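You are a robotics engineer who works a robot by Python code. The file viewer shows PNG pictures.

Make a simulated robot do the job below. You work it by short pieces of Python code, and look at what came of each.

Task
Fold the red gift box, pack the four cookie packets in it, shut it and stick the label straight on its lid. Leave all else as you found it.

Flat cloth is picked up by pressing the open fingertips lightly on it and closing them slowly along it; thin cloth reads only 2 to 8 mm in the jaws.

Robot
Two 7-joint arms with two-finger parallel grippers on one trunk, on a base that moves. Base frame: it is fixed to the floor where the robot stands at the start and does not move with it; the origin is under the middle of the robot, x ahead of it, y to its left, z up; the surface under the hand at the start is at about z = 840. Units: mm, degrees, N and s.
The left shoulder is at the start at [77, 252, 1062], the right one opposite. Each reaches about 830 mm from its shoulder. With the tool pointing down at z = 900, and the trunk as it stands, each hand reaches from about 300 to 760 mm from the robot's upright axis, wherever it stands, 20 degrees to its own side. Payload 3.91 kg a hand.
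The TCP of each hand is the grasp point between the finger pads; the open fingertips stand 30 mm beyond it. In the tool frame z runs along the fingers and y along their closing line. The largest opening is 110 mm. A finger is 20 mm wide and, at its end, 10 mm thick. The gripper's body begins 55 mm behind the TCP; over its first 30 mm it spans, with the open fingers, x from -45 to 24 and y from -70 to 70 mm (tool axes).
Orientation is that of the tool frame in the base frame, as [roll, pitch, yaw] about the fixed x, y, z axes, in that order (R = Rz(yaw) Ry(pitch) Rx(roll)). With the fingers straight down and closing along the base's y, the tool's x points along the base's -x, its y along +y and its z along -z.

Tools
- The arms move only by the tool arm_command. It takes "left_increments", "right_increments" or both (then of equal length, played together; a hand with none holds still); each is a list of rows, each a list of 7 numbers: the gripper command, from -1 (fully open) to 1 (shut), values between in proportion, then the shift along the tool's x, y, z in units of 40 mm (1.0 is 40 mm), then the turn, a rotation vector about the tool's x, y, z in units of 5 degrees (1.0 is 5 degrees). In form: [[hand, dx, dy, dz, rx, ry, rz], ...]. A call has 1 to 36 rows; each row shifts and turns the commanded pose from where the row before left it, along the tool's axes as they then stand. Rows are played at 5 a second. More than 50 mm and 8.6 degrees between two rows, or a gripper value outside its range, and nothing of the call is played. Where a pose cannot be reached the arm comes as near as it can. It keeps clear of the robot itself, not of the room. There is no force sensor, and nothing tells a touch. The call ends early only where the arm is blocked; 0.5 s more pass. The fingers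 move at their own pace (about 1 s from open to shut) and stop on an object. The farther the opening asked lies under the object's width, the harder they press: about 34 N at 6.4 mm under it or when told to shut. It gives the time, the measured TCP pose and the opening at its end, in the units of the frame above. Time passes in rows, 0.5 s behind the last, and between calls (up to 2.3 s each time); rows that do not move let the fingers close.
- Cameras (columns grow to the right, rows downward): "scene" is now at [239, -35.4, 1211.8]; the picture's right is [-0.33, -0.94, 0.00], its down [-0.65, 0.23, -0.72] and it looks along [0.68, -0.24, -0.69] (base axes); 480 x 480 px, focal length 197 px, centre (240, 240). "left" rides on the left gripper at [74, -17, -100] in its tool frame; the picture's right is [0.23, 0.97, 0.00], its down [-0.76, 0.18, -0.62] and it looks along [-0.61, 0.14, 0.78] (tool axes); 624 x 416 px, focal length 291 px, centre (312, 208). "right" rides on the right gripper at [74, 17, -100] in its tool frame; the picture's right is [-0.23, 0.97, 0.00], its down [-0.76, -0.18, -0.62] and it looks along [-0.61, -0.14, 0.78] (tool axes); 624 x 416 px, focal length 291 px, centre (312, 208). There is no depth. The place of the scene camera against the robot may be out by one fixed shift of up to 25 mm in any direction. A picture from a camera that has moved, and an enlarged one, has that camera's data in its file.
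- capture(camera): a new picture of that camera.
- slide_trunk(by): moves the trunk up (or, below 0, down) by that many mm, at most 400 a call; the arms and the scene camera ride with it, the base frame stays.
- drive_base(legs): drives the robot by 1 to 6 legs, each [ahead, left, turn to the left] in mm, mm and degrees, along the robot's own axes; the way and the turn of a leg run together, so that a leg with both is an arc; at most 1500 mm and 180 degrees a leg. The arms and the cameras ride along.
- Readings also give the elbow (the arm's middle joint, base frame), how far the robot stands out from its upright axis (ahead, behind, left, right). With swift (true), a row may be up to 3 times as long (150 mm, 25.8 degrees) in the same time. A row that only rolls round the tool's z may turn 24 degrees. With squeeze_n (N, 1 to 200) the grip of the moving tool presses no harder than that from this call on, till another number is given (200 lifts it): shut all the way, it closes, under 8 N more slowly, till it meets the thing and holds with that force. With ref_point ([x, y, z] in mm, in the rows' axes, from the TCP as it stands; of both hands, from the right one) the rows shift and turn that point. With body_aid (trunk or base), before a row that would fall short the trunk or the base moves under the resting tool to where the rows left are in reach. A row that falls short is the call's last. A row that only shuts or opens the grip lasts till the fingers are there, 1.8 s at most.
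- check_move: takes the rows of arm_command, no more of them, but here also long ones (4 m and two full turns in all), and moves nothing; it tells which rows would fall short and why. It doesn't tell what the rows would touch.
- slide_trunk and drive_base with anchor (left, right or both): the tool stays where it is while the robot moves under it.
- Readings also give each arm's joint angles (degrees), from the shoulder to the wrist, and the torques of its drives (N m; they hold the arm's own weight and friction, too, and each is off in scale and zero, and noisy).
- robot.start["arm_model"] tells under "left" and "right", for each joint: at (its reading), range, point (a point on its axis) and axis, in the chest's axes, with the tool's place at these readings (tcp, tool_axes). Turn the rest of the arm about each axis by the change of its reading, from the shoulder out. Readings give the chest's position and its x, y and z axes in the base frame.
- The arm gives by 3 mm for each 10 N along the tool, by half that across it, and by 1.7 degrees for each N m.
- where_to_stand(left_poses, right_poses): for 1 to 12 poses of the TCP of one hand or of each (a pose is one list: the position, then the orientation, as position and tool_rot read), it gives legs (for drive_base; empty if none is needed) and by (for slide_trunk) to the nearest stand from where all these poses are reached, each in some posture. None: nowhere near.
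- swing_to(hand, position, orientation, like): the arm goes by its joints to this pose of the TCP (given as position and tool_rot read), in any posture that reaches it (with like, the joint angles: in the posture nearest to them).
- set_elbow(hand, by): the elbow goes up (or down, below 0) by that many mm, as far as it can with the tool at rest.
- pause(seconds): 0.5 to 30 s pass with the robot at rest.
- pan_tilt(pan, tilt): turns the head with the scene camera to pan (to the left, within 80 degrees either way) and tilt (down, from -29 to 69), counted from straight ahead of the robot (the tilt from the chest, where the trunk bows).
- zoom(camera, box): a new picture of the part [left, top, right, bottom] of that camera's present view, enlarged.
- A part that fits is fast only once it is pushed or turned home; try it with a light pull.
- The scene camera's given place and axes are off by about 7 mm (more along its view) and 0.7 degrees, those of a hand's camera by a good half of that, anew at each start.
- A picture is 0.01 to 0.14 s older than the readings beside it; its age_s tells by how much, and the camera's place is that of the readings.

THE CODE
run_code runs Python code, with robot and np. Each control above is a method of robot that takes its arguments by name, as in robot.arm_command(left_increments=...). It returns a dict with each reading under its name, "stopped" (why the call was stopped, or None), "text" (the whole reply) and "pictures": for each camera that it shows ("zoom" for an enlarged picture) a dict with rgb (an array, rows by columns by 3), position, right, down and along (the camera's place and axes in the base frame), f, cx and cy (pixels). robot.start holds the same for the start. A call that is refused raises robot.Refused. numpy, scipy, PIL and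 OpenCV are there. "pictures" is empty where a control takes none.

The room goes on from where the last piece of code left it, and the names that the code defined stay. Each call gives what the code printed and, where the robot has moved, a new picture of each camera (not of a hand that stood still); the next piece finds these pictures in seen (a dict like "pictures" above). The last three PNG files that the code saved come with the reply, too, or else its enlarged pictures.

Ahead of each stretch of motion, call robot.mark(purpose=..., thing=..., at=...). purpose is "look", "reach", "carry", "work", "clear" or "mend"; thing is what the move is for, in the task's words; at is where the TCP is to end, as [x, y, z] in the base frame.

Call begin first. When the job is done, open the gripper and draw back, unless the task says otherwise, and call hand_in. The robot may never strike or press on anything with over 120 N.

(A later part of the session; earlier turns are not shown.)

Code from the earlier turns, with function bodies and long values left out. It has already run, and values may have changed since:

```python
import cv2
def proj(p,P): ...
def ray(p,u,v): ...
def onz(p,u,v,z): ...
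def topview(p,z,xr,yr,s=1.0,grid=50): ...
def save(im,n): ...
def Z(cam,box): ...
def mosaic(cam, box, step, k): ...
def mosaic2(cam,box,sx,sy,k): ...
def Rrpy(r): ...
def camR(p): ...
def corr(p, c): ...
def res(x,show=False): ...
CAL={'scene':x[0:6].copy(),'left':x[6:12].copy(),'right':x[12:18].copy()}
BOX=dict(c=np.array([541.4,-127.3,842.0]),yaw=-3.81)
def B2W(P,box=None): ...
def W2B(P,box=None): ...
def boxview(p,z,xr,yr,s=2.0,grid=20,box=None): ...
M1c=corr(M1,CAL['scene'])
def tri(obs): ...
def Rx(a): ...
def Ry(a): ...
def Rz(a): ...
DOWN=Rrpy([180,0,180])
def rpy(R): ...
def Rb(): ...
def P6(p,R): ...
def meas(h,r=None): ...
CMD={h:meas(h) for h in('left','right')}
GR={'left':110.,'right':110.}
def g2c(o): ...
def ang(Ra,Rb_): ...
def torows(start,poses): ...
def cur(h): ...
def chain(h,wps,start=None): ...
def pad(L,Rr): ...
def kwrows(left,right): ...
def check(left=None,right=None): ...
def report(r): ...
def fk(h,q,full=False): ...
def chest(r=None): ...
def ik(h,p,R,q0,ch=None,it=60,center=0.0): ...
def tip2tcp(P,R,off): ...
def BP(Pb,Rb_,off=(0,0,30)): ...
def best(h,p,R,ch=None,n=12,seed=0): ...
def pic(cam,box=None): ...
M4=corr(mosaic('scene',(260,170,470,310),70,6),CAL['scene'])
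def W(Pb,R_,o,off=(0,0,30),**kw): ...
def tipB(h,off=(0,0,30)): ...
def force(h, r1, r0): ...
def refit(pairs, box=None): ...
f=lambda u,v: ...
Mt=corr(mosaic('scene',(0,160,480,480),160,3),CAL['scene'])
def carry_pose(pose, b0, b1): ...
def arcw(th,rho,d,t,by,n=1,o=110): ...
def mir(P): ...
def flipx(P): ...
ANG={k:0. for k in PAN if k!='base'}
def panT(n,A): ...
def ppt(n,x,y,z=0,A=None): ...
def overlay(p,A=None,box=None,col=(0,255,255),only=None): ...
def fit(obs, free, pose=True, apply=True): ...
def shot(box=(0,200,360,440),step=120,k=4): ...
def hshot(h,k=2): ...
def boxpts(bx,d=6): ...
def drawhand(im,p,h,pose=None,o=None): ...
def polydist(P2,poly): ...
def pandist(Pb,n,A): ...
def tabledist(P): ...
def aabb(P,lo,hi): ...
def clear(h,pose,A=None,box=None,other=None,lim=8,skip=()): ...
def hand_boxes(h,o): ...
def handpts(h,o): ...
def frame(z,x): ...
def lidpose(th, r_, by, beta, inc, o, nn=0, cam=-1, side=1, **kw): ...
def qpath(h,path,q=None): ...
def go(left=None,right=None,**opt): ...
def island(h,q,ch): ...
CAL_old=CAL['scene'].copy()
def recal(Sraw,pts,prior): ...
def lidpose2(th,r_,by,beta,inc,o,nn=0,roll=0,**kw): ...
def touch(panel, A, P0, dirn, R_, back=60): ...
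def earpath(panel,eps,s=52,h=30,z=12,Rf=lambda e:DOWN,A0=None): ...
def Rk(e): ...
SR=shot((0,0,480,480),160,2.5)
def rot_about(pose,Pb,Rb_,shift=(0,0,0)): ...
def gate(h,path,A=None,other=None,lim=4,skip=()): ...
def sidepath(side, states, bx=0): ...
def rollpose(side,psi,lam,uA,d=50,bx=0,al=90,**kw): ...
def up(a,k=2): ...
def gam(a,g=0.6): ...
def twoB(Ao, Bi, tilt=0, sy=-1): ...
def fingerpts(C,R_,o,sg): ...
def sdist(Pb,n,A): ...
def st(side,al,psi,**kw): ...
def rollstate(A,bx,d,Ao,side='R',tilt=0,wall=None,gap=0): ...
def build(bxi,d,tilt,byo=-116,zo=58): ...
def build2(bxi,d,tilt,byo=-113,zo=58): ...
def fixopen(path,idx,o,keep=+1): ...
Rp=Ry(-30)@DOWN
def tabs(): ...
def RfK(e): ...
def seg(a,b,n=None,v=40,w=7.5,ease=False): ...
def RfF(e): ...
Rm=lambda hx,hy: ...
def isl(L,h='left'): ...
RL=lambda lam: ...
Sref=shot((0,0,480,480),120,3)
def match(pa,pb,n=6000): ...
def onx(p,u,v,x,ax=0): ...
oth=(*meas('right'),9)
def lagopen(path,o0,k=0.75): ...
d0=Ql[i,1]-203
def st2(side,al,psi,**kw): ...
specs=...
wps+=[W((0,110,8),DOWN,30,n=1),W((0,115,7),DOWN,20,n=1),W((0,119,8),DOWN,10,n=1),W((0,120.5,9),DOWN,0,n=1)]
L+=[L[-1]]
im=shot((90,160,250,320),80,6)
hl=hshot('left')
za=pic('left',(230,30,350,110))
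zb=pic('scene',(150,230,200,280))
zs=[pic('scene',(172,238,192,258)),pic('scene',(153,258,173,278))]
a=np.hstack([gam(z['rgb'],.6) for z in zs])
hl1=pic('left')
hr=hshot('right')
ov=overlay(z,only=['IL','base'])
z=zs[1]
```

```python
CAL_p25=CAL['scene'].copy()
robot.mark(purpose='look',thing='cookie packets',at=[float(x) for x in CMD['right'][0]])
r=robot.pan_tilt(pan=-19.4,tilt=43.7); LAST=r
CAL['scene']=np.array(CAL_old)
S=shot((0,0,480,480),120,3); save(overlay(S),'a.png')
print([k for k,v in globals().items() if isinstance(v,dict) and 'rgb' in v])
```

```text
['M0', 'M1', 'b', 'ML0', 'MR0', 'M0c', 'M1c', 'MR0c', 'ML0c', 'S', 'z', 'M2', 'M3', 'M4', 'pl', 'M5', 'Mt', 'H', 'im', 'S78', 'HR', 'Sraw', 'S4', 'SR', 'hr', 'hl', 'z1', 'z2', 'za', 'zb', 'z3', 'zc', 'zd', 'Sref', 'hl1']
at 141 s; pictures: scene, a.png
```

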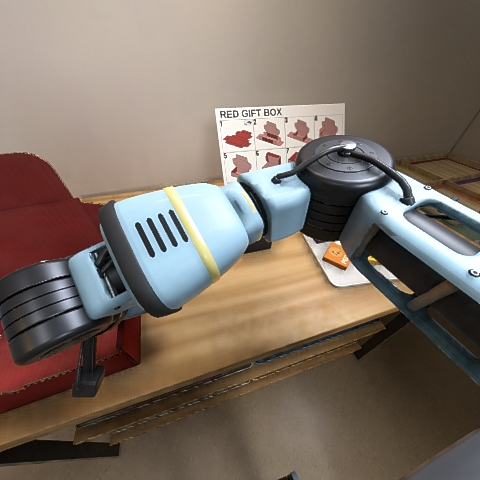

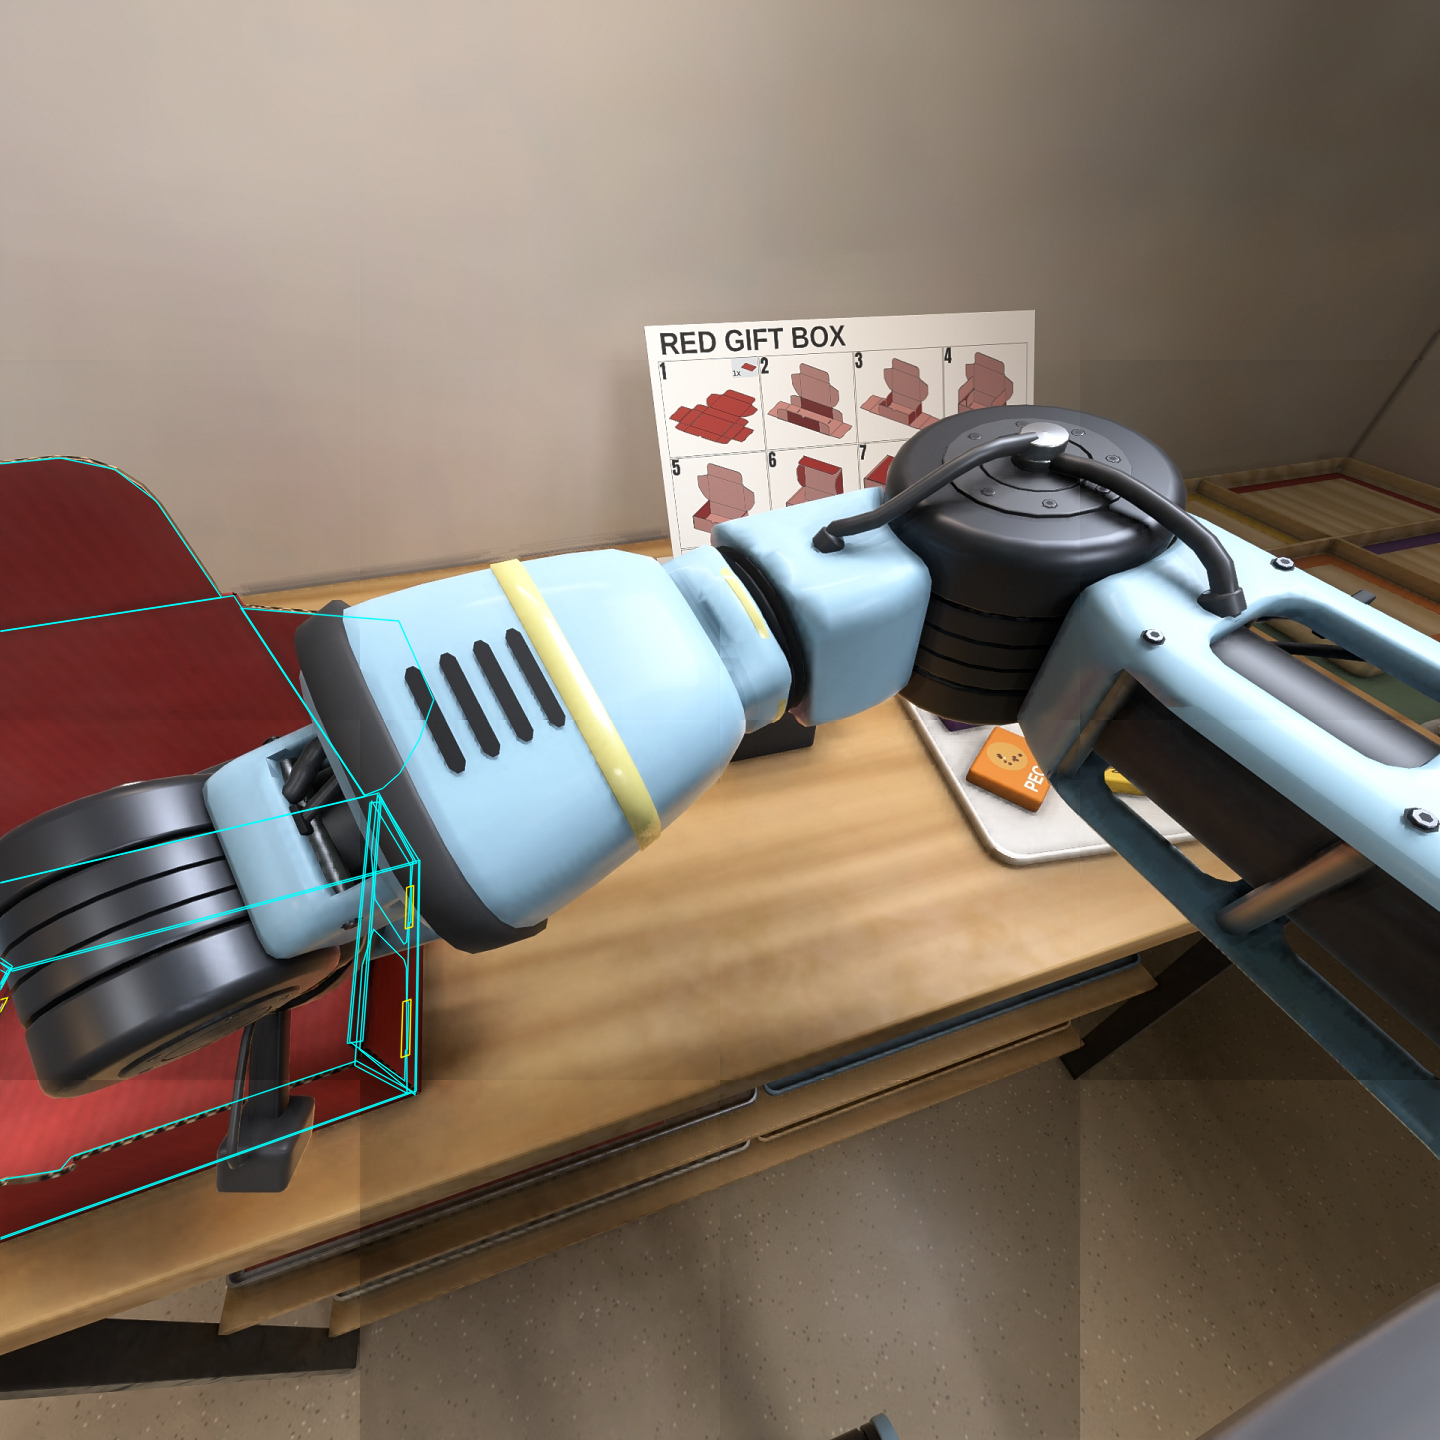

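```python
for k in ['M0','M1','b','M0c','M1c','M2','M3','M4','M5','Mt','H','S78','HR','S4','SR','pl','MR0c']:
    p_=globals()[k]
    try:
        uv=proj(p_,np.array([500,-735,860.])); print(k,p_['rgb'].shape,p_['position'].round(0),round(p_['f']),uv.round(0))
    except Exception as e: print(k,e)
```

```text
M0 (1440, 1920, 3) [ 239.  -35. 1212.] 1180 [1987.  207.]
M1 (1200, 1200, 3) [ 239.  -35. 1212.] 1180 [907. 747.]
b (1248, 2496, 3) [ 415.   93. 1097.] 1164 [-6704. -1396.]
M0c (1440, 1920, 3) [ 243.  -37. 1218.] 1180 [1987.  237.]
M1c (1200, 1200, 3) [ 243.  -37. 1218.] 1180 [907. 777.]
M2 (1080, 1440, 3) [ 243. -189. 1219.] 2361 [1593. 1381.]
M3 (1440, 1920, 3) [ 243. -189. 1219.] 1180 [2356.  300.]
M4 (840, 1260, 3) [ 243. -189. 1219.] 1181 [797. 360.]
M5 (1440, 1920, 3) [ 244. -188. 1212.] 1180 [2367.  -68.]
Mt (960, 1440, 3) [ 241. -188. 1222.] 590 [1175.  212.]
H (832, 1248, 3) [540. 154. 872.] 582 [570. 108.]
S78 (1440, 1440, 3) [ 165.  -39. 1219.] 590 [-431. -935.]
HR (832, 1248, 3) [ 393. -365. 1046.] 582 [ 221450. -155970.]
S4 (960, 1440, 3) [ 249. -270. 1213.] 787 [1759.  607.]
SR (1200, 1200, 3) [ 187. -400. 1219.] 492 [496. 561.]
pl (416, 624, 3) [ 438.   27. 1019.] 404 [205. 606.]
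MR0c (1248, 2496, 3) [ 409. -329. 1110.] 1164 [-157.  771.]
at 141 s; pictures: none, as the robot has not moved
```

```python
a=topview(M1c,860,(380,630),(-860,-600),2.4); b_=topview(SR,860,(380,630),(-860,-600),2.4); c_=topview(Mt,860,(380,630),(-860,-600),2.4); d_=topview(Sref,860,(380,630),(-860,-600),2.4)
save(np.vstack([np.hstack([a,b_]),np.hstack([c_,d_])]),'a.png'); save(M4['rgb'],'b.png')
```

```text
at 141 s; pictures: a.png, b.png
```

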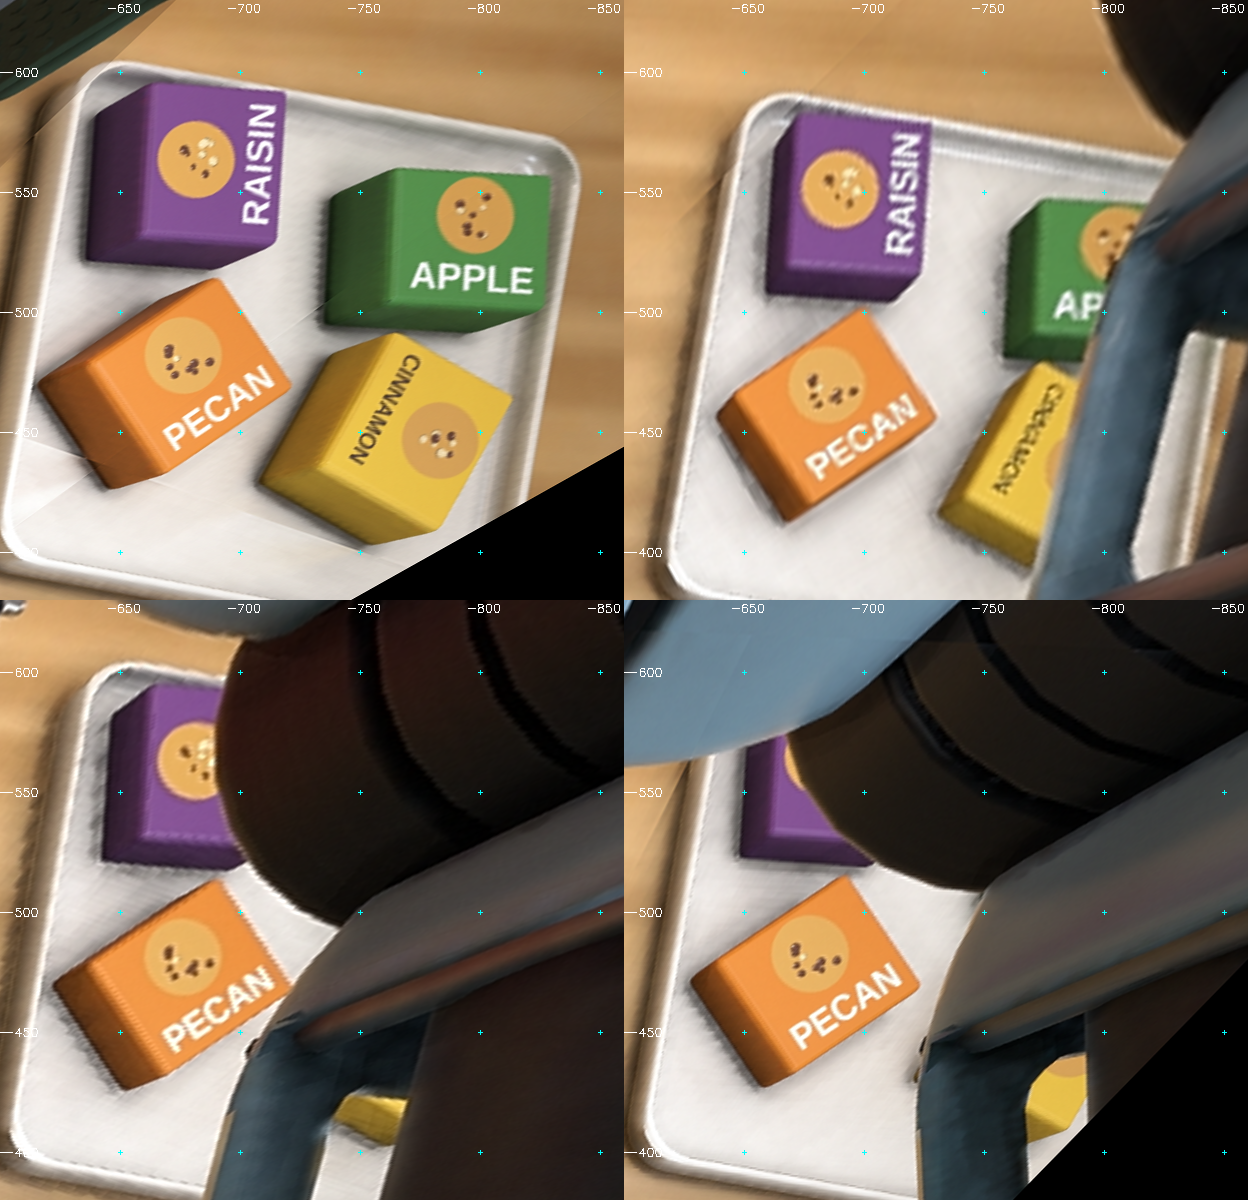

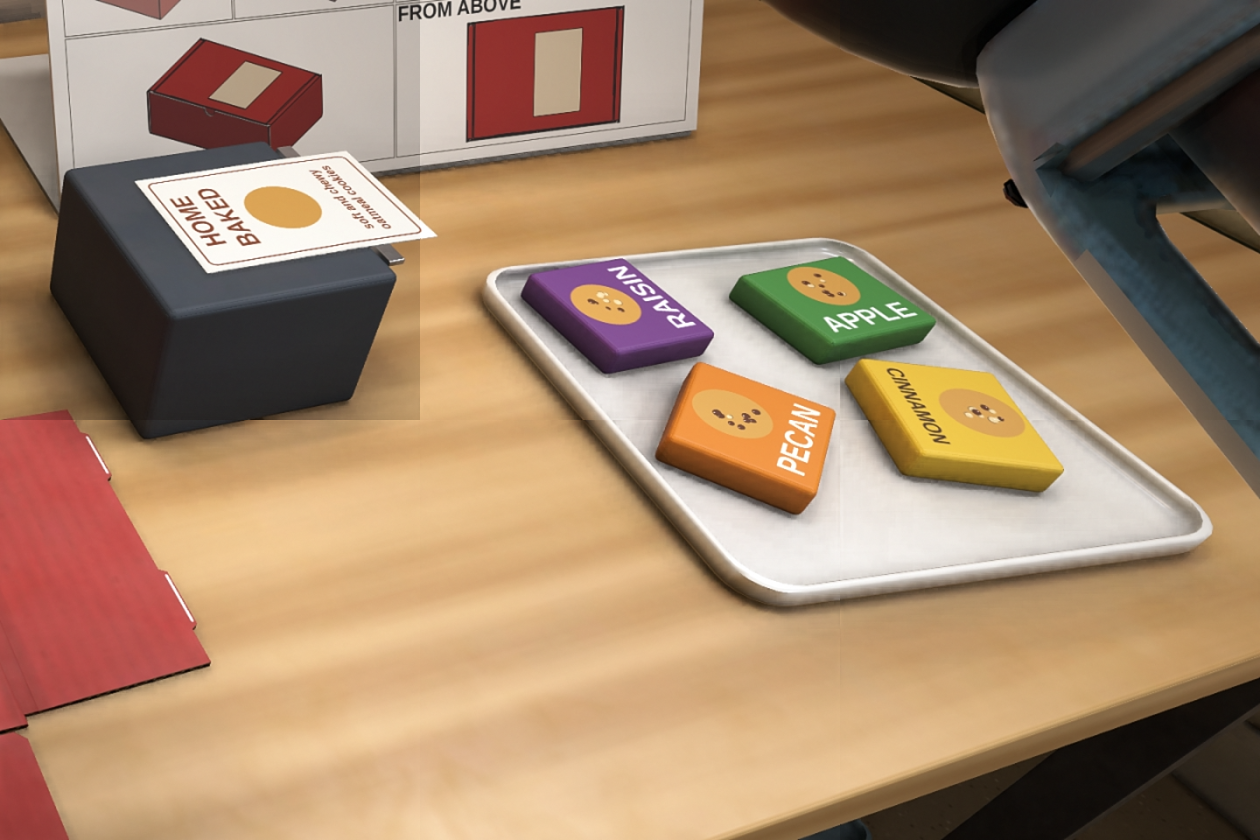

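```python
BOX0=dict(c=BOX['c'].copy(),yaw=BOX['yaw'])
def lidA(phi,**kw):
    A=dict(ANG); A['lid']=180-A['K']-phi; A.update(kw); return A
def wingpose(side,w,phi,o,r=95,s=50,**kw):
    sy=1 if side=='L' else -1; A=lidA(phi); A['W'+side]=w
    R,t=panT('W'+side,A)
    return W(ppt('W'+side,151.5+r,sy*(112+s),-1.3,A),frame(-R[:,0],sy*R[:,1]),o,**kw)
def tuckpose(side,T,phi,o,d=28,depth=16,tilt=0,**kw):
    sy=1 if side=='L' else -1; A=lidA(phi,T=T); R,t=panT('T',A); c,s_=np.cos(np.radians(tilt)),np.sin(np.radians(tilt))
    return W(ppt('T',305+d,sy*(107.3-depth),-1.3,A),frame(-sy*R[:,1]*c+R[:,0]*s_,-R[:,0]),o,**kw)
def keycheck(l=None,r_=None):
    l=[w_[:3] for w_ in l] if l else None; r_=[w_[:3] for w_ in r_] if r_ else None
    if l and r_: l,r_=pad(l,r_)
    t=robot.check_move(**kwrows(l,r_))['text']; print('   ',t[:420])
ANG.update(K=84,F=84.5,lid=7)
for c in[(505,-255),(485,-265),(465,-270)]:
    BOX['c']=np.array([c[0],c[1],842.3]); print(c)
    seqs={}
    for side,h in(('L','left'),('R','right')):
        sy=1 if side=='L' else -1
        seqs[h]=[W((0,sy*140,140),DOWN,20),wingpose(side,0,89,20,r=150),wingpose(side,0,89,0),wingpose(side,50,103,0),wingpose(side,100,100,0),wingpose(side,98,75,0),wingpose(side,95,60,0),wingpose(side,92,48,0)]
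        P=chain(h,seqs[h]); q,o_=qpath(h,P); print('  ',h,len(P),q,max(e for e,m in o_),[m for e,m in o_][::4])
    keycheck(seqs['left'],seqs['right'])
BOX.update(BOX0)
```

```text
(505, -255)
   left 44 [138.  44. -95. 138.  60. -89.  97.] 0 [9, 11, 13, 13, 11, 16, 11, 9, 11, 21, 23]
   right 44 [141.  26. -98. 129.  63. -89. 106.] 0 [27, 21, 16, 14, 12, 17, 11, 9, 11, 22, 25]
    every row is in reach
(485, -265)
   left 44 [139.  42. -95. 141.  61. -91. 102.] 0 [9, 12, 14, 13, 11, 16, 11, 10, 12, 21, 19]
   right 44 [142.  27. -97. 133.  63. -91. 109.] 0 [27, 21, 16, 14, 12, 17, 12, 10, 13, 22, 25]
    every row is in reach
(465, -270)
   left 44 [140.  41. -95. 144.  62. -93. 106.] 0 [9, 12, 14, 13, 11, 16, 12, 11, 13, 21, 16]
   right 44 [142.  27. -97. 137.  64. -93. 112.] 0 [27, 21, 16, 14, 12, 17, 13, 11, 14, 22, 22]
    every row is in reach
at 141 s; pictures: scene
```

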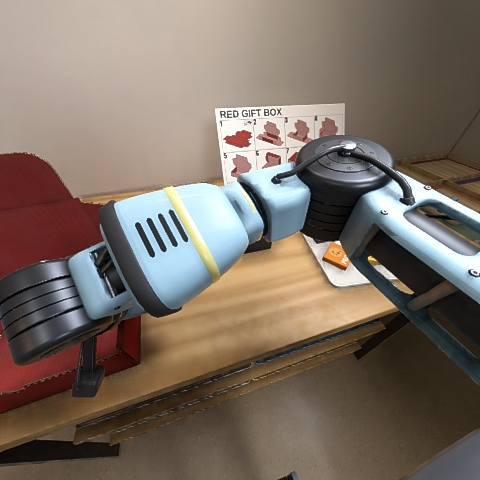

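```python
def tuckpose(side,T,phi,o,d=28,depth=16,tilt=0,flip=1,**kw):
    sy=1 if side=='L' else -1; A=lidA(phi,T=T); R,t=panT('T',A); c,s_=np.cos(np.radians(tilt)),np.sin(np.radians(tilt))
    return W(ppt('T',305+d,sy*(107.3-depth),-1.3,A),frame(-sy*R[:,1]*c+R[:,0]*s_,-flip*R[:,0]),o,**kw)
for c in[(505,-255)]:
    BOX['c']=np.array([c[0],c[1],842.3]); print(c)
    for side,h in(('L','left'),('R','right')):
        sy=1 if side=='L' else -1
        pre=[W((0,sy*140,140),DOWN,20),wingpose(side,0,89,0),wingpose(side,100,100,0),wingpose(side,92,48,0)]
        P0=chain(h,pre); q0,_=qpath(h,P0)
        for flip in(1,-1):
            for tilt in(-20,0,25,45):
                a=[wingpose(side,92,48,20,r=150),tuckpose(side,0,48,20,depth=-30,tilt=tilt,flip=flip),tuckpose(side,0,48,0,tilt=tilt,flip=flip)]
                b_=[tuckpose(side,45,40,0,tilt=tilt,flip=flip),tuckpose(side,92,30,0,tilt=tilt,flip=flip),tuckpose(side,88,14,0,tilt=tilt,flip=flip)]
                Pa=chain(h,a,start=P0[-1]); qa,oa=qpath(h,Pa,q0); Pb=chain(h,b_,start=Pa[-1]); qb,ob=qpath(h,Pb,qa)
                print(h,flip,tilt,len(Pa),len(Pb),qa,max(e for e,m in oa),min(m for e,m in oa),qb,max(e for e,m in ob),min(m for e,m in ob))
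BOX.update(BOX0)
```

```text
(505, -255)
left 1 -20 19 18 [106.  72. -63. 124. 135. -36. -87.] 45 0 [  50.  -23.   39.  112.   95. -115. -172.] 158 0
left 1 0 21 18 [ 69.  49. -22. 113. 135. -59. -95.] 56 0 [  51.   -8.   26.  115.   93. -115. -172.] 137 0
left 1 25 23 18 [ 73.  42. -32.  97. -21.  72.  62.] 67 0 [ 67.  52. -28. 115. -61.  72. -35.] 0 28
left 1 45 24 18 [ 68.  18. -14.  84. -27.  92.  70.] 75 0 [ 96.  55. -55. 114. -62.  77. -28.] 0 8
left -1 -20 19 18 [ 98.  70. -55. 124. 131. -38.  96.] 0 1 [ 35.  16.   5. 112. 122. -75. -51.] 0 11
left -1 0 20 18 [ 73.  54. -28. 113. 141. -55.  80.] 0 1 [ 43.  24.   3. 115. 112. -82. -39.] 0 26
left -1 25 22 18 [ 66.  26. -11.  97. 140. -81.  78.] 0 1 [ 61.  41. -15. 115. 111. -83. -30.] 0 16
left -1 45 24 18 [ 67.  10.  -4.  84. 144. -97.  78.] 0 1 [ 87.  50. -43. 114. 113. -84. -25.] 0 2
right 1 -20 19 18 [119.  58. -78. 125. 117. -25. -68.] 13 0 [  82.   53.  -80.  114.   21.   38. -123.] 0 9
right 1 0 21 18 [128.  55. -99. 114.  10.  32.  37.] 25 0 [ 79.  54. -63. 117. -28.  34. -70.] 0 25
right 1 25 23 18 [ 78.  33. -41.  98. -26.  62.  61.] 33 0 [ 76.  41. -40. 116. -72.  66. -25.] 0 28
right 1 45 24 18 [ 72.  11. -24.  83. -31.  85.  64.] 38 0 [ 99.  41. -59. 112. -71.  74. -18.] 0 15
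right -1 -20 19 18 [104.  55. -61. 125. 107. -34. 119.] 0 11 [ 39.  18. -14. 114. 119. -59. -56.] 0 9
right -1 0 20 18 [ 81.  43. -38. 114. 128. -46.  89.] 0 11 [ 48.  22. -14. 117. 105. -69. -37.] 0 25
right -1 25 22 18 [ 69.  18. -20.  98. 133. -73.  77.] 0 11 [ 68.  31. -27. 116. 100. -78. -22.] 0 23
right -1 45 24 18 [ 69.   3. -13.  83. 139. -91.  72.] 0 11 [ 92.  36. -49. 112. 104. -81. -16.] 0 8
at 141 s; pictures: none, as the robot has not moved
```

```python
PK={'pecan':(474.3,-679.6,34,63),'raisin':(562,-689.4,-3.5,54),'cinnamon':(450.3,-774.4,-29,54),'apple':(530.6,-796.5,-2.6,63)}
SLOT={'pecan':(-33,45),'raisin':(30,45),'cinnamon':(30,-45),'apple':(-33,-45)}
def WW(P,R,o,**kw): return (np.asarray(P,float)-R@np.array([0,0,30.]),R,o,kw)
for c in[(505,-255),(520,-255)]:
    BOX['c']=np.array([c[0],c[1],842.3]); print(c)
    a=[W((0,-140,140),DOWN,20),WW((600,-620,1000),Rx(45)@DOWN,30),WW((623,-555,916),Rx(90)@DOWN,0),WW((600,-555,950),Rx(90)@DOWN,0),WW((500,-420,960),Rz(-45)@Rx(88)@DOWN,0),W((-42,-20,90),Rz(-90)@Rx(82)@DOWN,0),W((-90,-20,90),Rz(-90)@Rx(82)@DOWN,20)]
    P=chain('right',a); q,o_=qpath('right',P); print(len(P),q,max(e for e,m in o_),[m for e,m in o_][::3]); keycheck(None,a)
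    a=[]
    for k in PK:
        x,y,ya,wd=PK[k]; Rk=Ry(-8)@DOWN
        a+=[WW((x,y,846),Rz(ya)@Rk,wd),W((*SLOT[k],120),Rk,wd),W((*SLOT[k],3),Rk,wd),W((*SLOT[k],120),Rk,wd)]
    keycheck(None,a[:8]); keycheck(None,a[8:])
BOX.update(BOX0)
print([k for k in LAST.keys()], LAST['text'][-600:])
```

```text
(505, -255)
36 [ 31. -11. -64. 132. -67. -77. 123.] 1 [27, 24, 20, 26, 20, 26, 22, 29, 31, 5, 0, 8]
    right hand would fall short: row 6 (row 6: joint 4 at its end (1 is at the shoulder); short by 125.0 mm and 33.0 degrees; another posture of the arm reaches the last pose; with body_aid the robot looks for a place from which the rows are in reach)
    every row is in reach
    every row is in reach
(520, -255)
36 [ 34. -11. -62. 130. -65. -77. 123.] 0 [27, 24, 20, 25, 20, 26, 22, 29, 31, 5, 1, 8]
    every row is in reach
    every row is in reach
    every row is in reach
['stopped', 'text', 'clock', 'left_position', 'left_tool_rot', 'left_opening', 'left_joint angles', 'left_joint torques', 'left_elbow', 'right_position', 'right_tool_rot', 'right_opening', 'right_joint angles', 'right_joint torques', 'right_elbow', 'trunk travel left (down, up)', 'robot x, y, heading', 'stands out', 'chest position', 'chest axes', 'head pan, tilt', 'pictures'] 0.58, -0.09]
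left_elbow: [241.6, 235.7, 997.8]
right_position: [475.6, -211.0, 882.6]
right_tool_rot: [179.7, 30.1, 179.6]
right_opening: 8.5
right_joint angles: [129.5, -1.9, -99.1, 99.6, 66.1, -86.0, 104.3]
right_joint torques: [12.87, 1.45, 4.83, -1.55, 0.22, -0.18, 0.19]
right_elbow: [406.7, -512.7, 1101.1]
trunk travel left (down, up): [-325.0, 189.0]
robot x, y, heading: [-0.6, -299.4, -0.2]
stands out: [514.0, 312.0, 612.0, 309.0]
chest position: [59.0, -301.6, 1074.0]
chest axes: [[0.8465, -0.001, -0.5324], [0.0016, 1.0, 0.0005], [0.5324, -0.0013, 0.8465]]
head pan, tilt: [-19.3, 43.7]
at 141 s; pictures: scene
```

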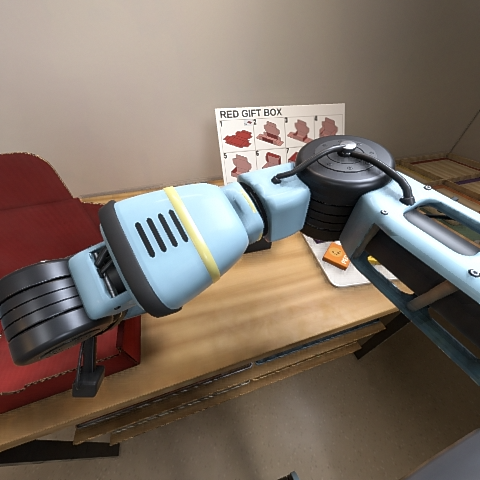

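```python
# box pose now, from the two pinches
pl_,Rl_=meas('left'); pr_,Rr_=meas('right'); print(W2B(pl_),W2B(pr_))
BOX.update(c=np.array([465.0,-89.8,842.3]),yaw=0.4); BOX0=dict(c=BOX['c'].copy(),yaw=BOX['yaw'])
BOX1=dict(c=np.array([520,-255,842.3]),yaw=0.0)
Rk=Ry(-8)@DOWN
x,y,ya,wd=PK['pecan']
Rr=chain('right',[W((22,-121.5,22),Rp,22,n=1),W((3,-121.5,58),Ry(-28)@DOWN,22,n=1),W((-10,-126,98),Ry(-24)@DOWN,30,n=1),WW((460,-300,968),Rz(6)@Ry(-18)@DOWN,55,v=45),WW((468,-560,968),Rz(26)@Rk,85,v=45),WW((x-4,y+15,945),Rz(ya)@Rk,85,v=42)])
l0=(pl_,CMD['left'][1],0.0)
l1=carry_pose(l0,BOX0,BOX1); l1=(l1[0],l1[1],0.0)
L=[l0]*3+seg(l0,l1,n=6)
BOX.update(BOX1)
wps=[W((0,120,12),DOWN,22,n=1),W((0,120,55),DOWN,22,n=1),W((2,124,98),Rz(-8)@DOWN,22,n=1),W((15,150,165),Rz(-40)@DOWN,22),W((55,166,222),Rz(-75)@DOWN,22),wingpose('L',0,89,22,r=152)]
L2=chain('left',wps,start=L[-1])
for i,w_ in enumerate(L2): 
    c_=clear('left',w_,ANG,lim=10)
    if c_: print(i,c_)
L=L+[L[-1]]+L2
print(len(L),len(Rr)); print(qpath('left',L)); print(qpath('right',Rr)); isl(L)
BOX.update(BOX0)
for i,w_ in enumerate(Rr[:6]): print(i,clear('right',w_,ANG,lim=10))
r=check(L,Rr)
```

```text
[ -1.27 118.42  39.1 ] [   9.53 -122.69   40.3 ]
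0 {'tip-KL': 9.3, 'tip-FL': 9.3, 'tip-OL': 6.3, 'tip-IL': 6.4, 'fing-KL': 9.3, 'fing-FL': 9.3, 'fing-OL': 6.3, 'fing-SL': 7.5, 'fing-IL': 6.4}
1 {'tip-KL': 9.3, 'tip-FL': 9.3, 'tip-OL': 6.3, 'tip-SL': 7.6, 'tip-IL': 6.4, 'fing-OL': 9.6, 'fing-SL': 9.3, 'fing-IL': 8.3}
26 15
(array([ 148.,   27.,  -96.,   66.,  108., -104.,  -50.]), [(0, 12), (0, 14), (0, 15), (0, 15), (0, 16), (0, 17), (0, 19), (0, 20), (0, 21), (0, 22), (0, 23), (0, 20), (0, 17), (0, 17), (0, 16), (0, 16), (0, 15), (0, 14), (0, 13), (0, 12), (0, 11), (0, 10), (0, 9), (0, 10), (0, 10), (0, 10)])
(array([133.,  72., -85., 113.,  98., -95.,   8.]), [(0, 21), (0, 21), (0, 22), (0, 24), (0, 24), (0, 24), (0, 24), (0, 24), (0, 24), (0, 23), (0, 21), (0, 20), (0, 20), (0, 20), (0, 20)])
(75, [242, 233, 998]) [75, 75, 75, 93, 115, 140, 167, 194, 221, 221, 223, 235, 246, 248, 251, 254, 258, 262, 269, 276, 283, 291, 299, 304, 309, 314]
0 {'tip-KR': 8.2, 'tip-OR': 7.8, 'tip-IR': 5.0, 'fing-KR': 8.2, 'fing-FR': 8.2, 'fing-OR': 7.8, 'fing-SR': 6.2, 'fing-IR': 5.0, 'rail-SR': 8.6}
1 {'tip-KR': 8.2, 'tip-FR': 8.2, 'tip-OR': 7.8, 'tip-SR': 6.2, 'tip-IR': 5.0, 'fing-OR': 8.2, 'fing-SR': 6.5, 'fing-IR': 5.0}
2 {}
3 {}
4 {}
5 {}
every row is in reach
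at 141 s; pictures: scene
```

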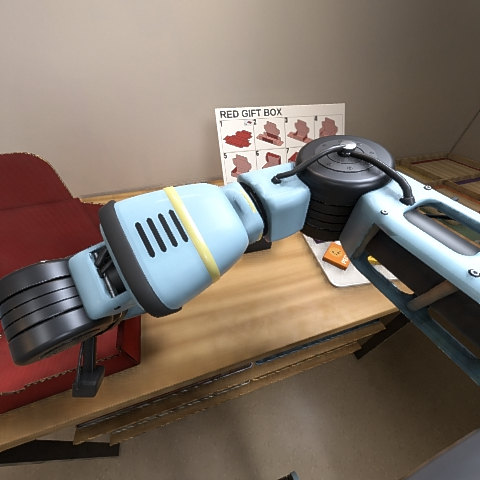

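```python
robot.mark(purpose='reach',thing='pecan cookie packet (left hand slides the box nearer)',at=[float(v) for v in Rr[-1][0]])
r=go(L[:15],Rr); Lrest=L[15:]
BOX.update(c=BOX1['c'].copy(),yaw=BOX1['yaw'])
S=shot((0,120,480,420),120,3) if False else shot((0,120,360,360),120,4); save(overlay(S),'a.png')
hr=hshot('right'); save(hr['rgb'],'b.png'); save(topview(hr,860,(380,630),(-860,-600),3),'c.png')
```

```text
left B [ 60.8 -31.  153.5] meas-cmd [-1.2  0.2 -1.3] rot [ 0.2 -0.4 -0.4] open 21.7 q [132.0, 36.9, -81.7, 96.8, 99.2, -103.0, 40.3]
right B [  -5.1 -575.4  133.1] meas-cmd [-2.9  1.8  0.7] rot [-0.  -0.  -0.1] open 85.2 q [128.1, 72.0, -78.3, 113.7, 97.5, -97.0, 8.8]
t 144.1 stopped None chest [59.7, -300.4, 1070.9]
at 144 s; pictures: scene, right, left, a.png, b.png, c.png
```

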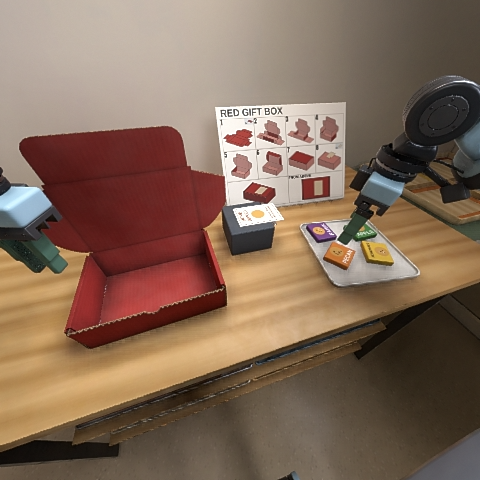

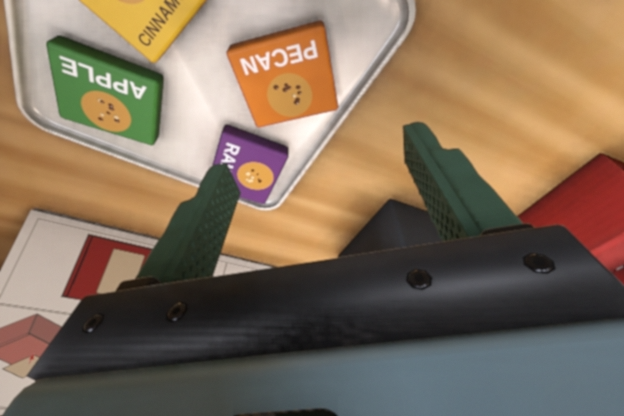

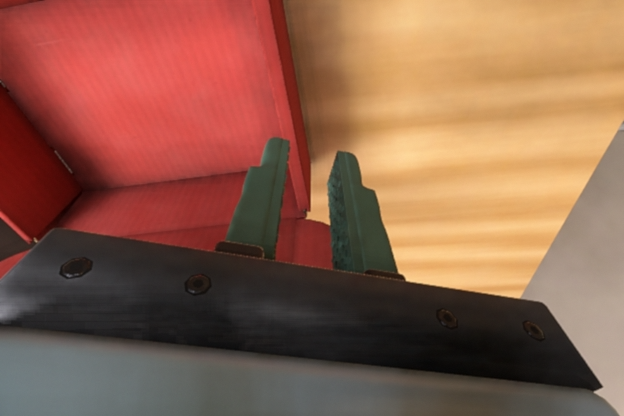

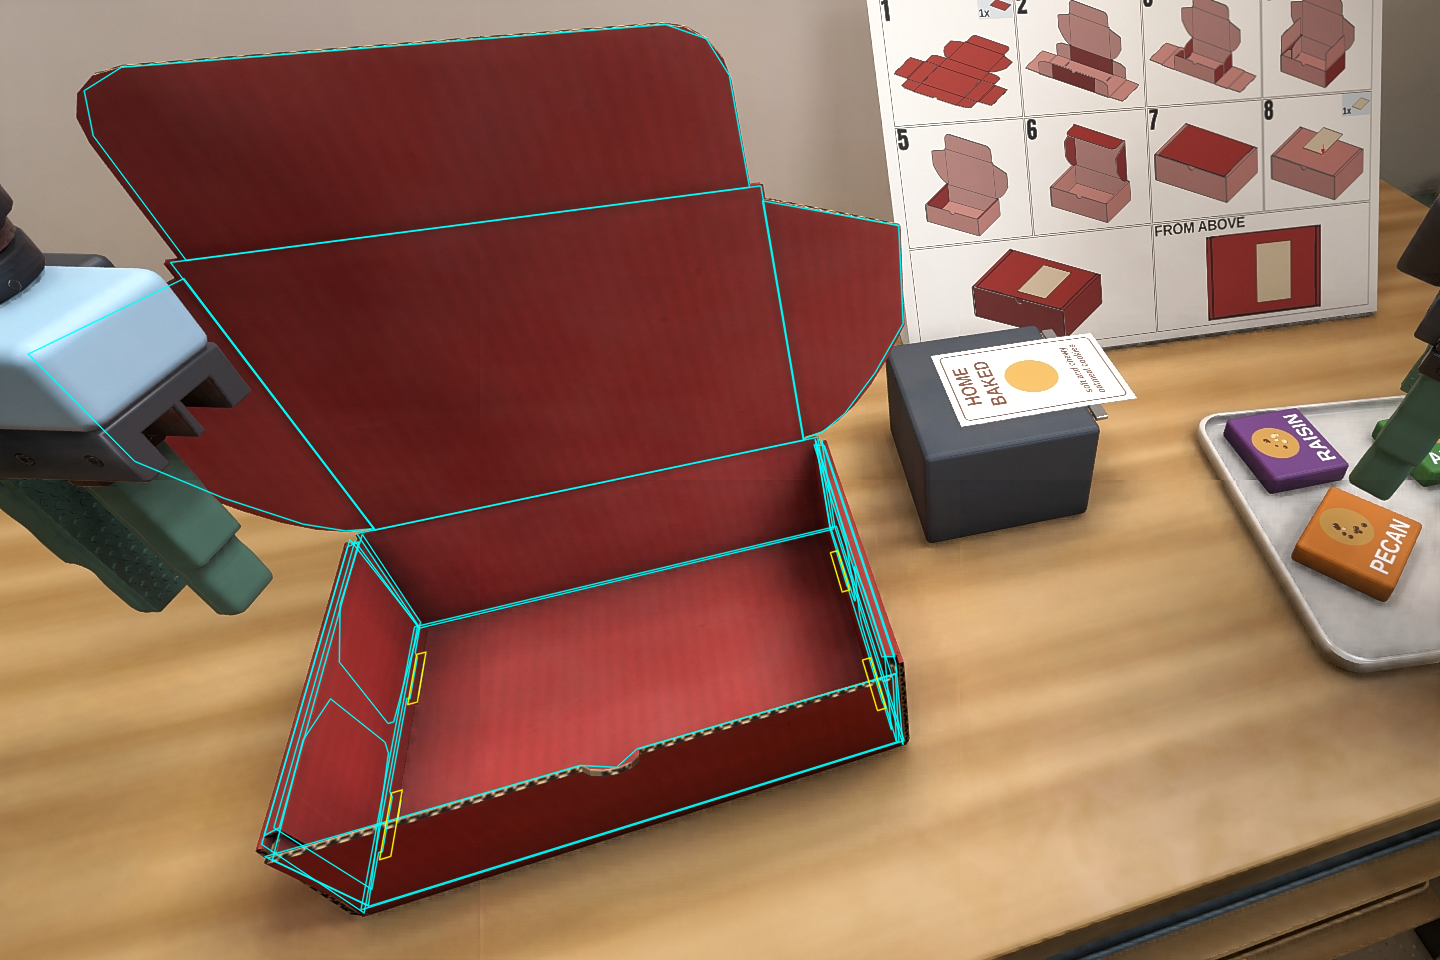

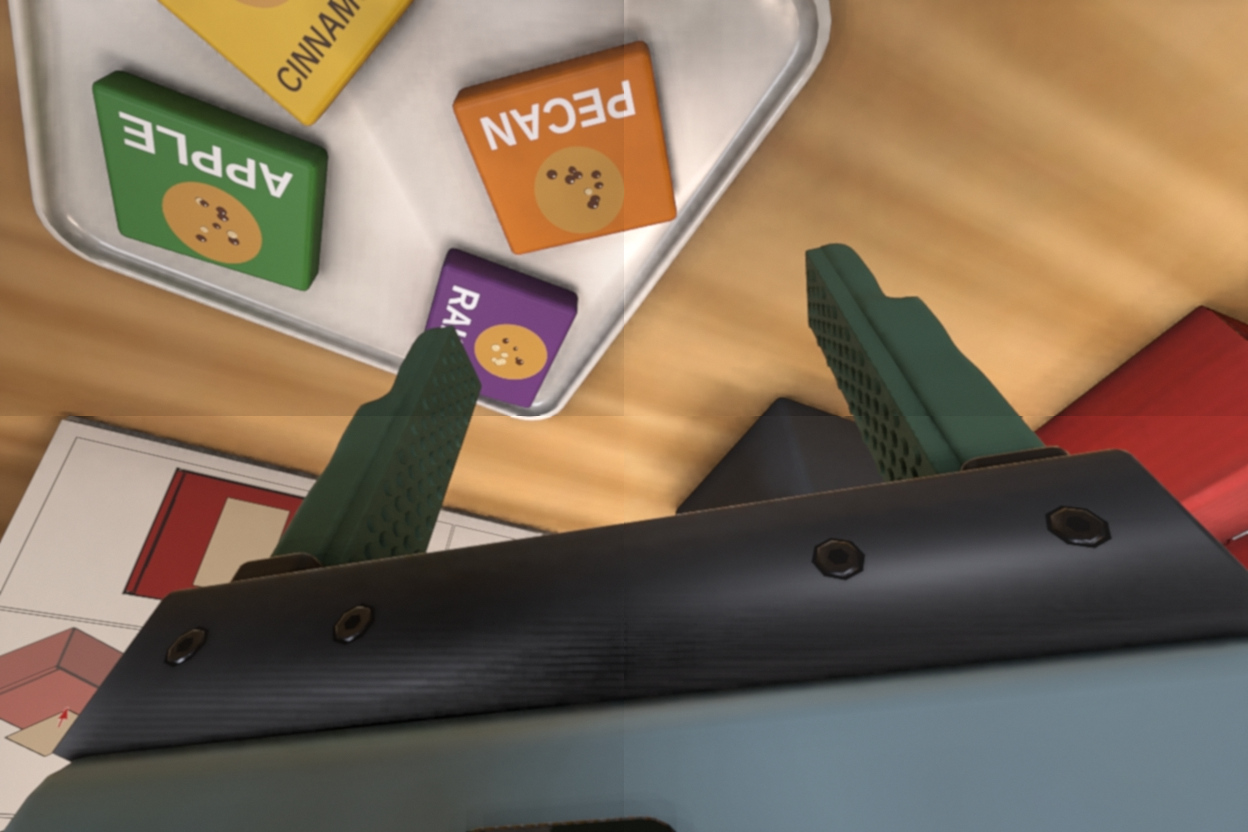

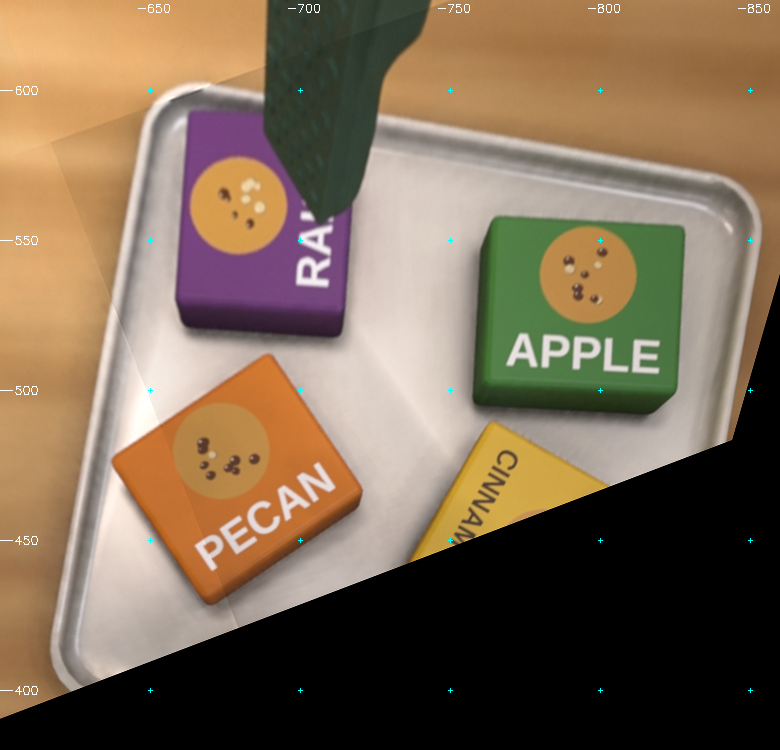

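```python
zs=[pic('scene',(92,275,117,300)),pic('scene',(84,305,109,330))]
a=np.hstack([gam(z['rgb'],.6) for z in zs]); save(a,'a.png')
za=pic('left',(20,120,110,180)); zb=pic('left',(240,0,330,60)); zc=pic('left',(230,90,320,150)); zd=pic('left',(0,60,225,210))
save(np.vstack([np.hstack([gam(za['rgb'],.55),gam(zd['rgb'],.55)]),np.hstack([gam(zb['rgb'],.7),gam(zc['rgb'],.7)])]),'b.png')
save(np.hstack([overlay(z,only=['IL','base']) for z in zs]),'c.png')
```

```text
at 144 s; pictures: a.png, b.png, c.png
```

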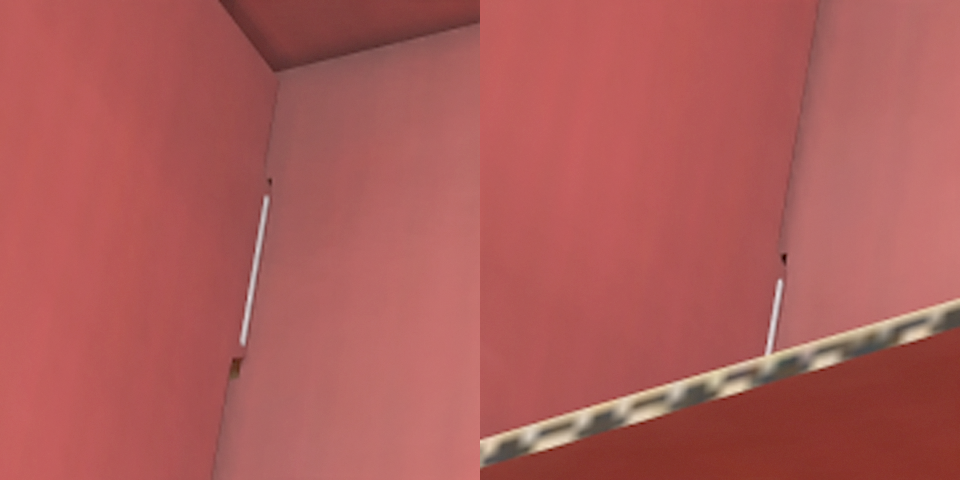

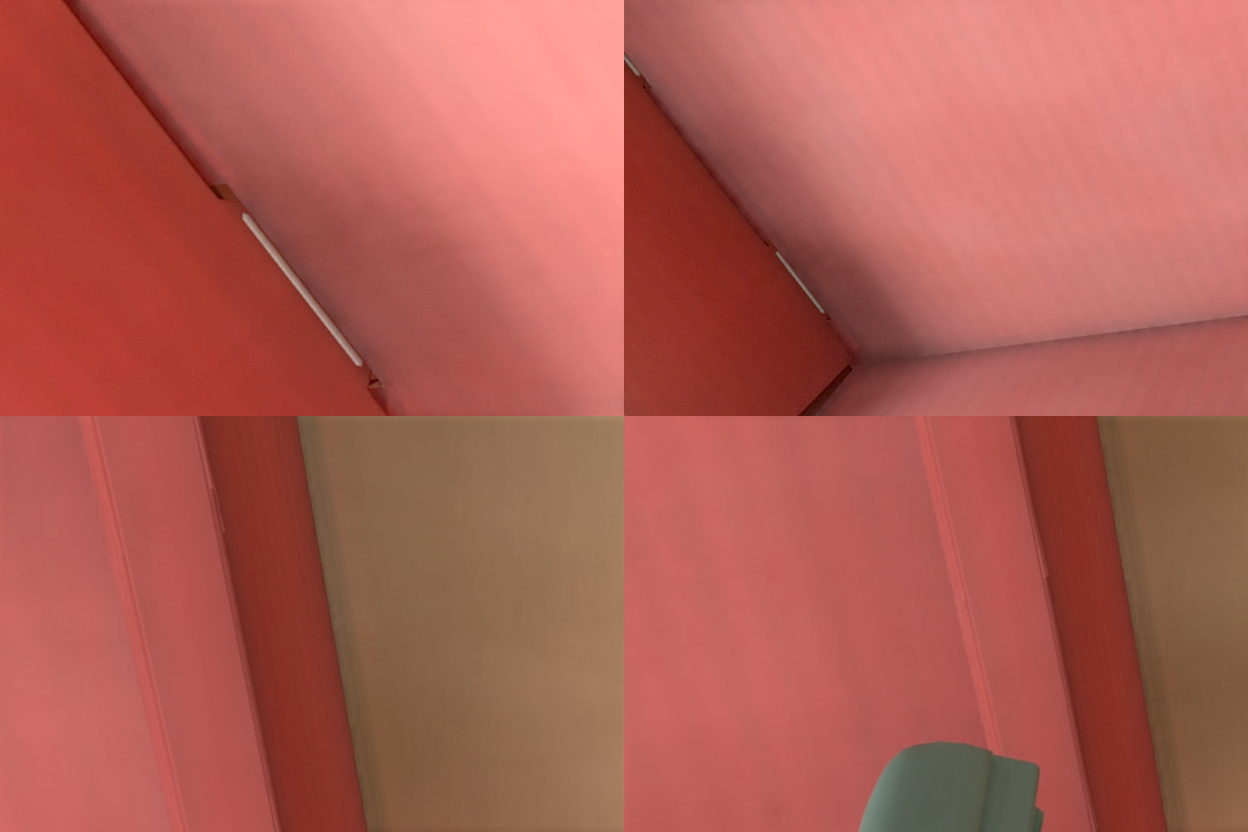

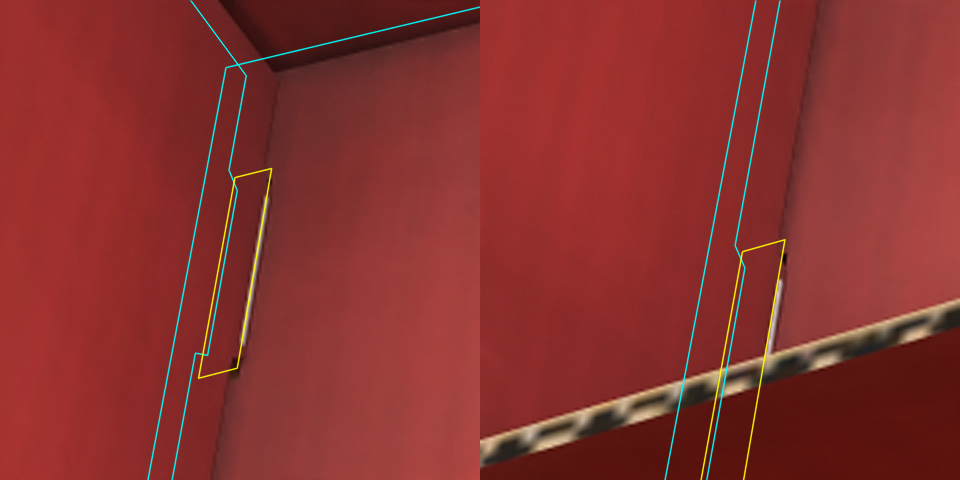

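```python
PK={'pecan':(472.5,-679.5,35,63),'raisin':(561,-688.8,-3.5,54),'cinnamon':(450,-773.6,-29,54),'apple':(529.5,-795.5,-3,63)}
ZG=846.5
def grasp_rows(k,start=None,o=None):
    x,y,ya,wd=PK[k]; R=Rz(ya)@Rk; o=o or wd+15
    return chain('right',[WW((x-2,y,885),R,o,v=35),WW((x,y,856),R,o,n=1),WW((x,y,ZG),R,o,n=1),WW((x,y,ZG),R,wd-8,n=1),WW((x,y,ZG),R,wd-8,n=1)],start=start)
Rr=grasp_rows('pecan')
robot.mark(purpose='reach',thing='pecan cookie packet',at=[float(v) for v in Rr[-1][0]])
n=len(Rr); print(n,len(Lrest))
r=go(Lrest[:n],Rr,squeeze_n=12); Lrest=Lrest[n:]
```

```text
6 11
left B [ 37.9 158.9 227.6] meas-cmd [-1.1 -0.7 -1.6] rot [-0.   0.1 -0.3] open 21.7 q [142.9, 34.2, -87.9, 82.4, 105.7, -105.9, -10.5]
right B [ -52.7 -425.5   33.7] meas-cmd [-1.8  1.4 -0.2] rot [-0.1  0.2 -0.2] open 66.6 q [116.7, 75.2, -83.7, 114.7, 88.6, -83.7, 4.5]
t 145.8 stopped None chest [59.5, -301.8, 1076.2]
at 146 s; pictures: scene, right, left
```

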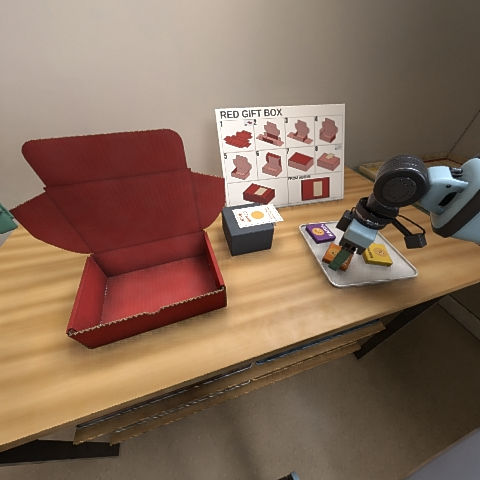

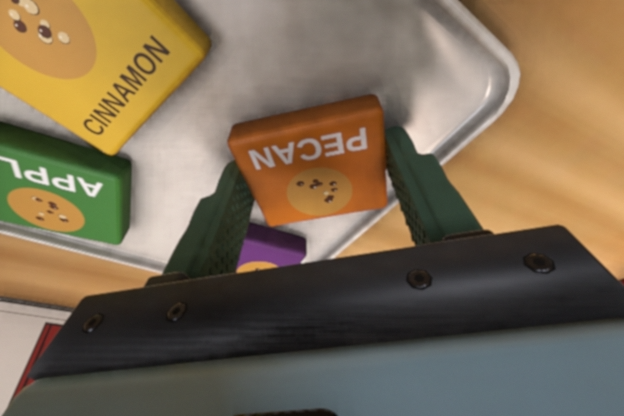

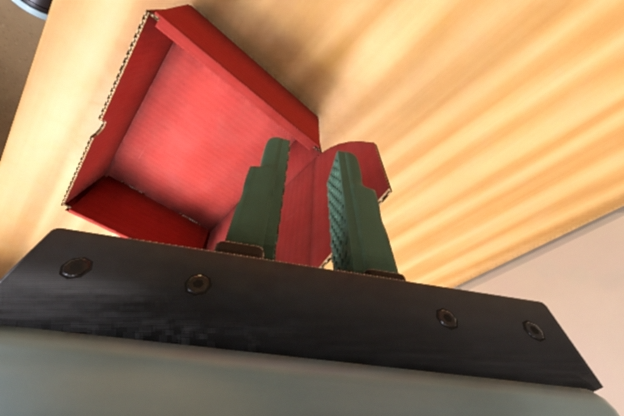

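```python
r=robot.capture(camera='right'); print(r.get('right_opening'),r.get('clock')); z=pic('right',(200,70,440,230)); save(z['rgb'],'a.png')
```

```text
None None
at 146 s; pictures: a.png
```

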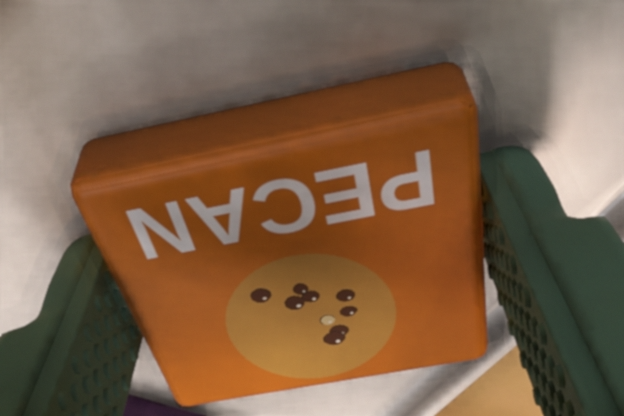

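```python
S2=shot((280,180,440,340),80,6); hr2=hshot('right')
save(np.vstack([np.hstack([topview(S,851,(360,630),(-880,-600),2.2),topview(S2,851,(360,630),(-880,-600),2.2)]),np.hstack([topview(hr,851,(360,630),(-880,-600),2.2),topview(hr2,851,(360,630),(-880,-600),2.2)])]),'a.png')
```

```text
at 146 s; pictures: a.png
```

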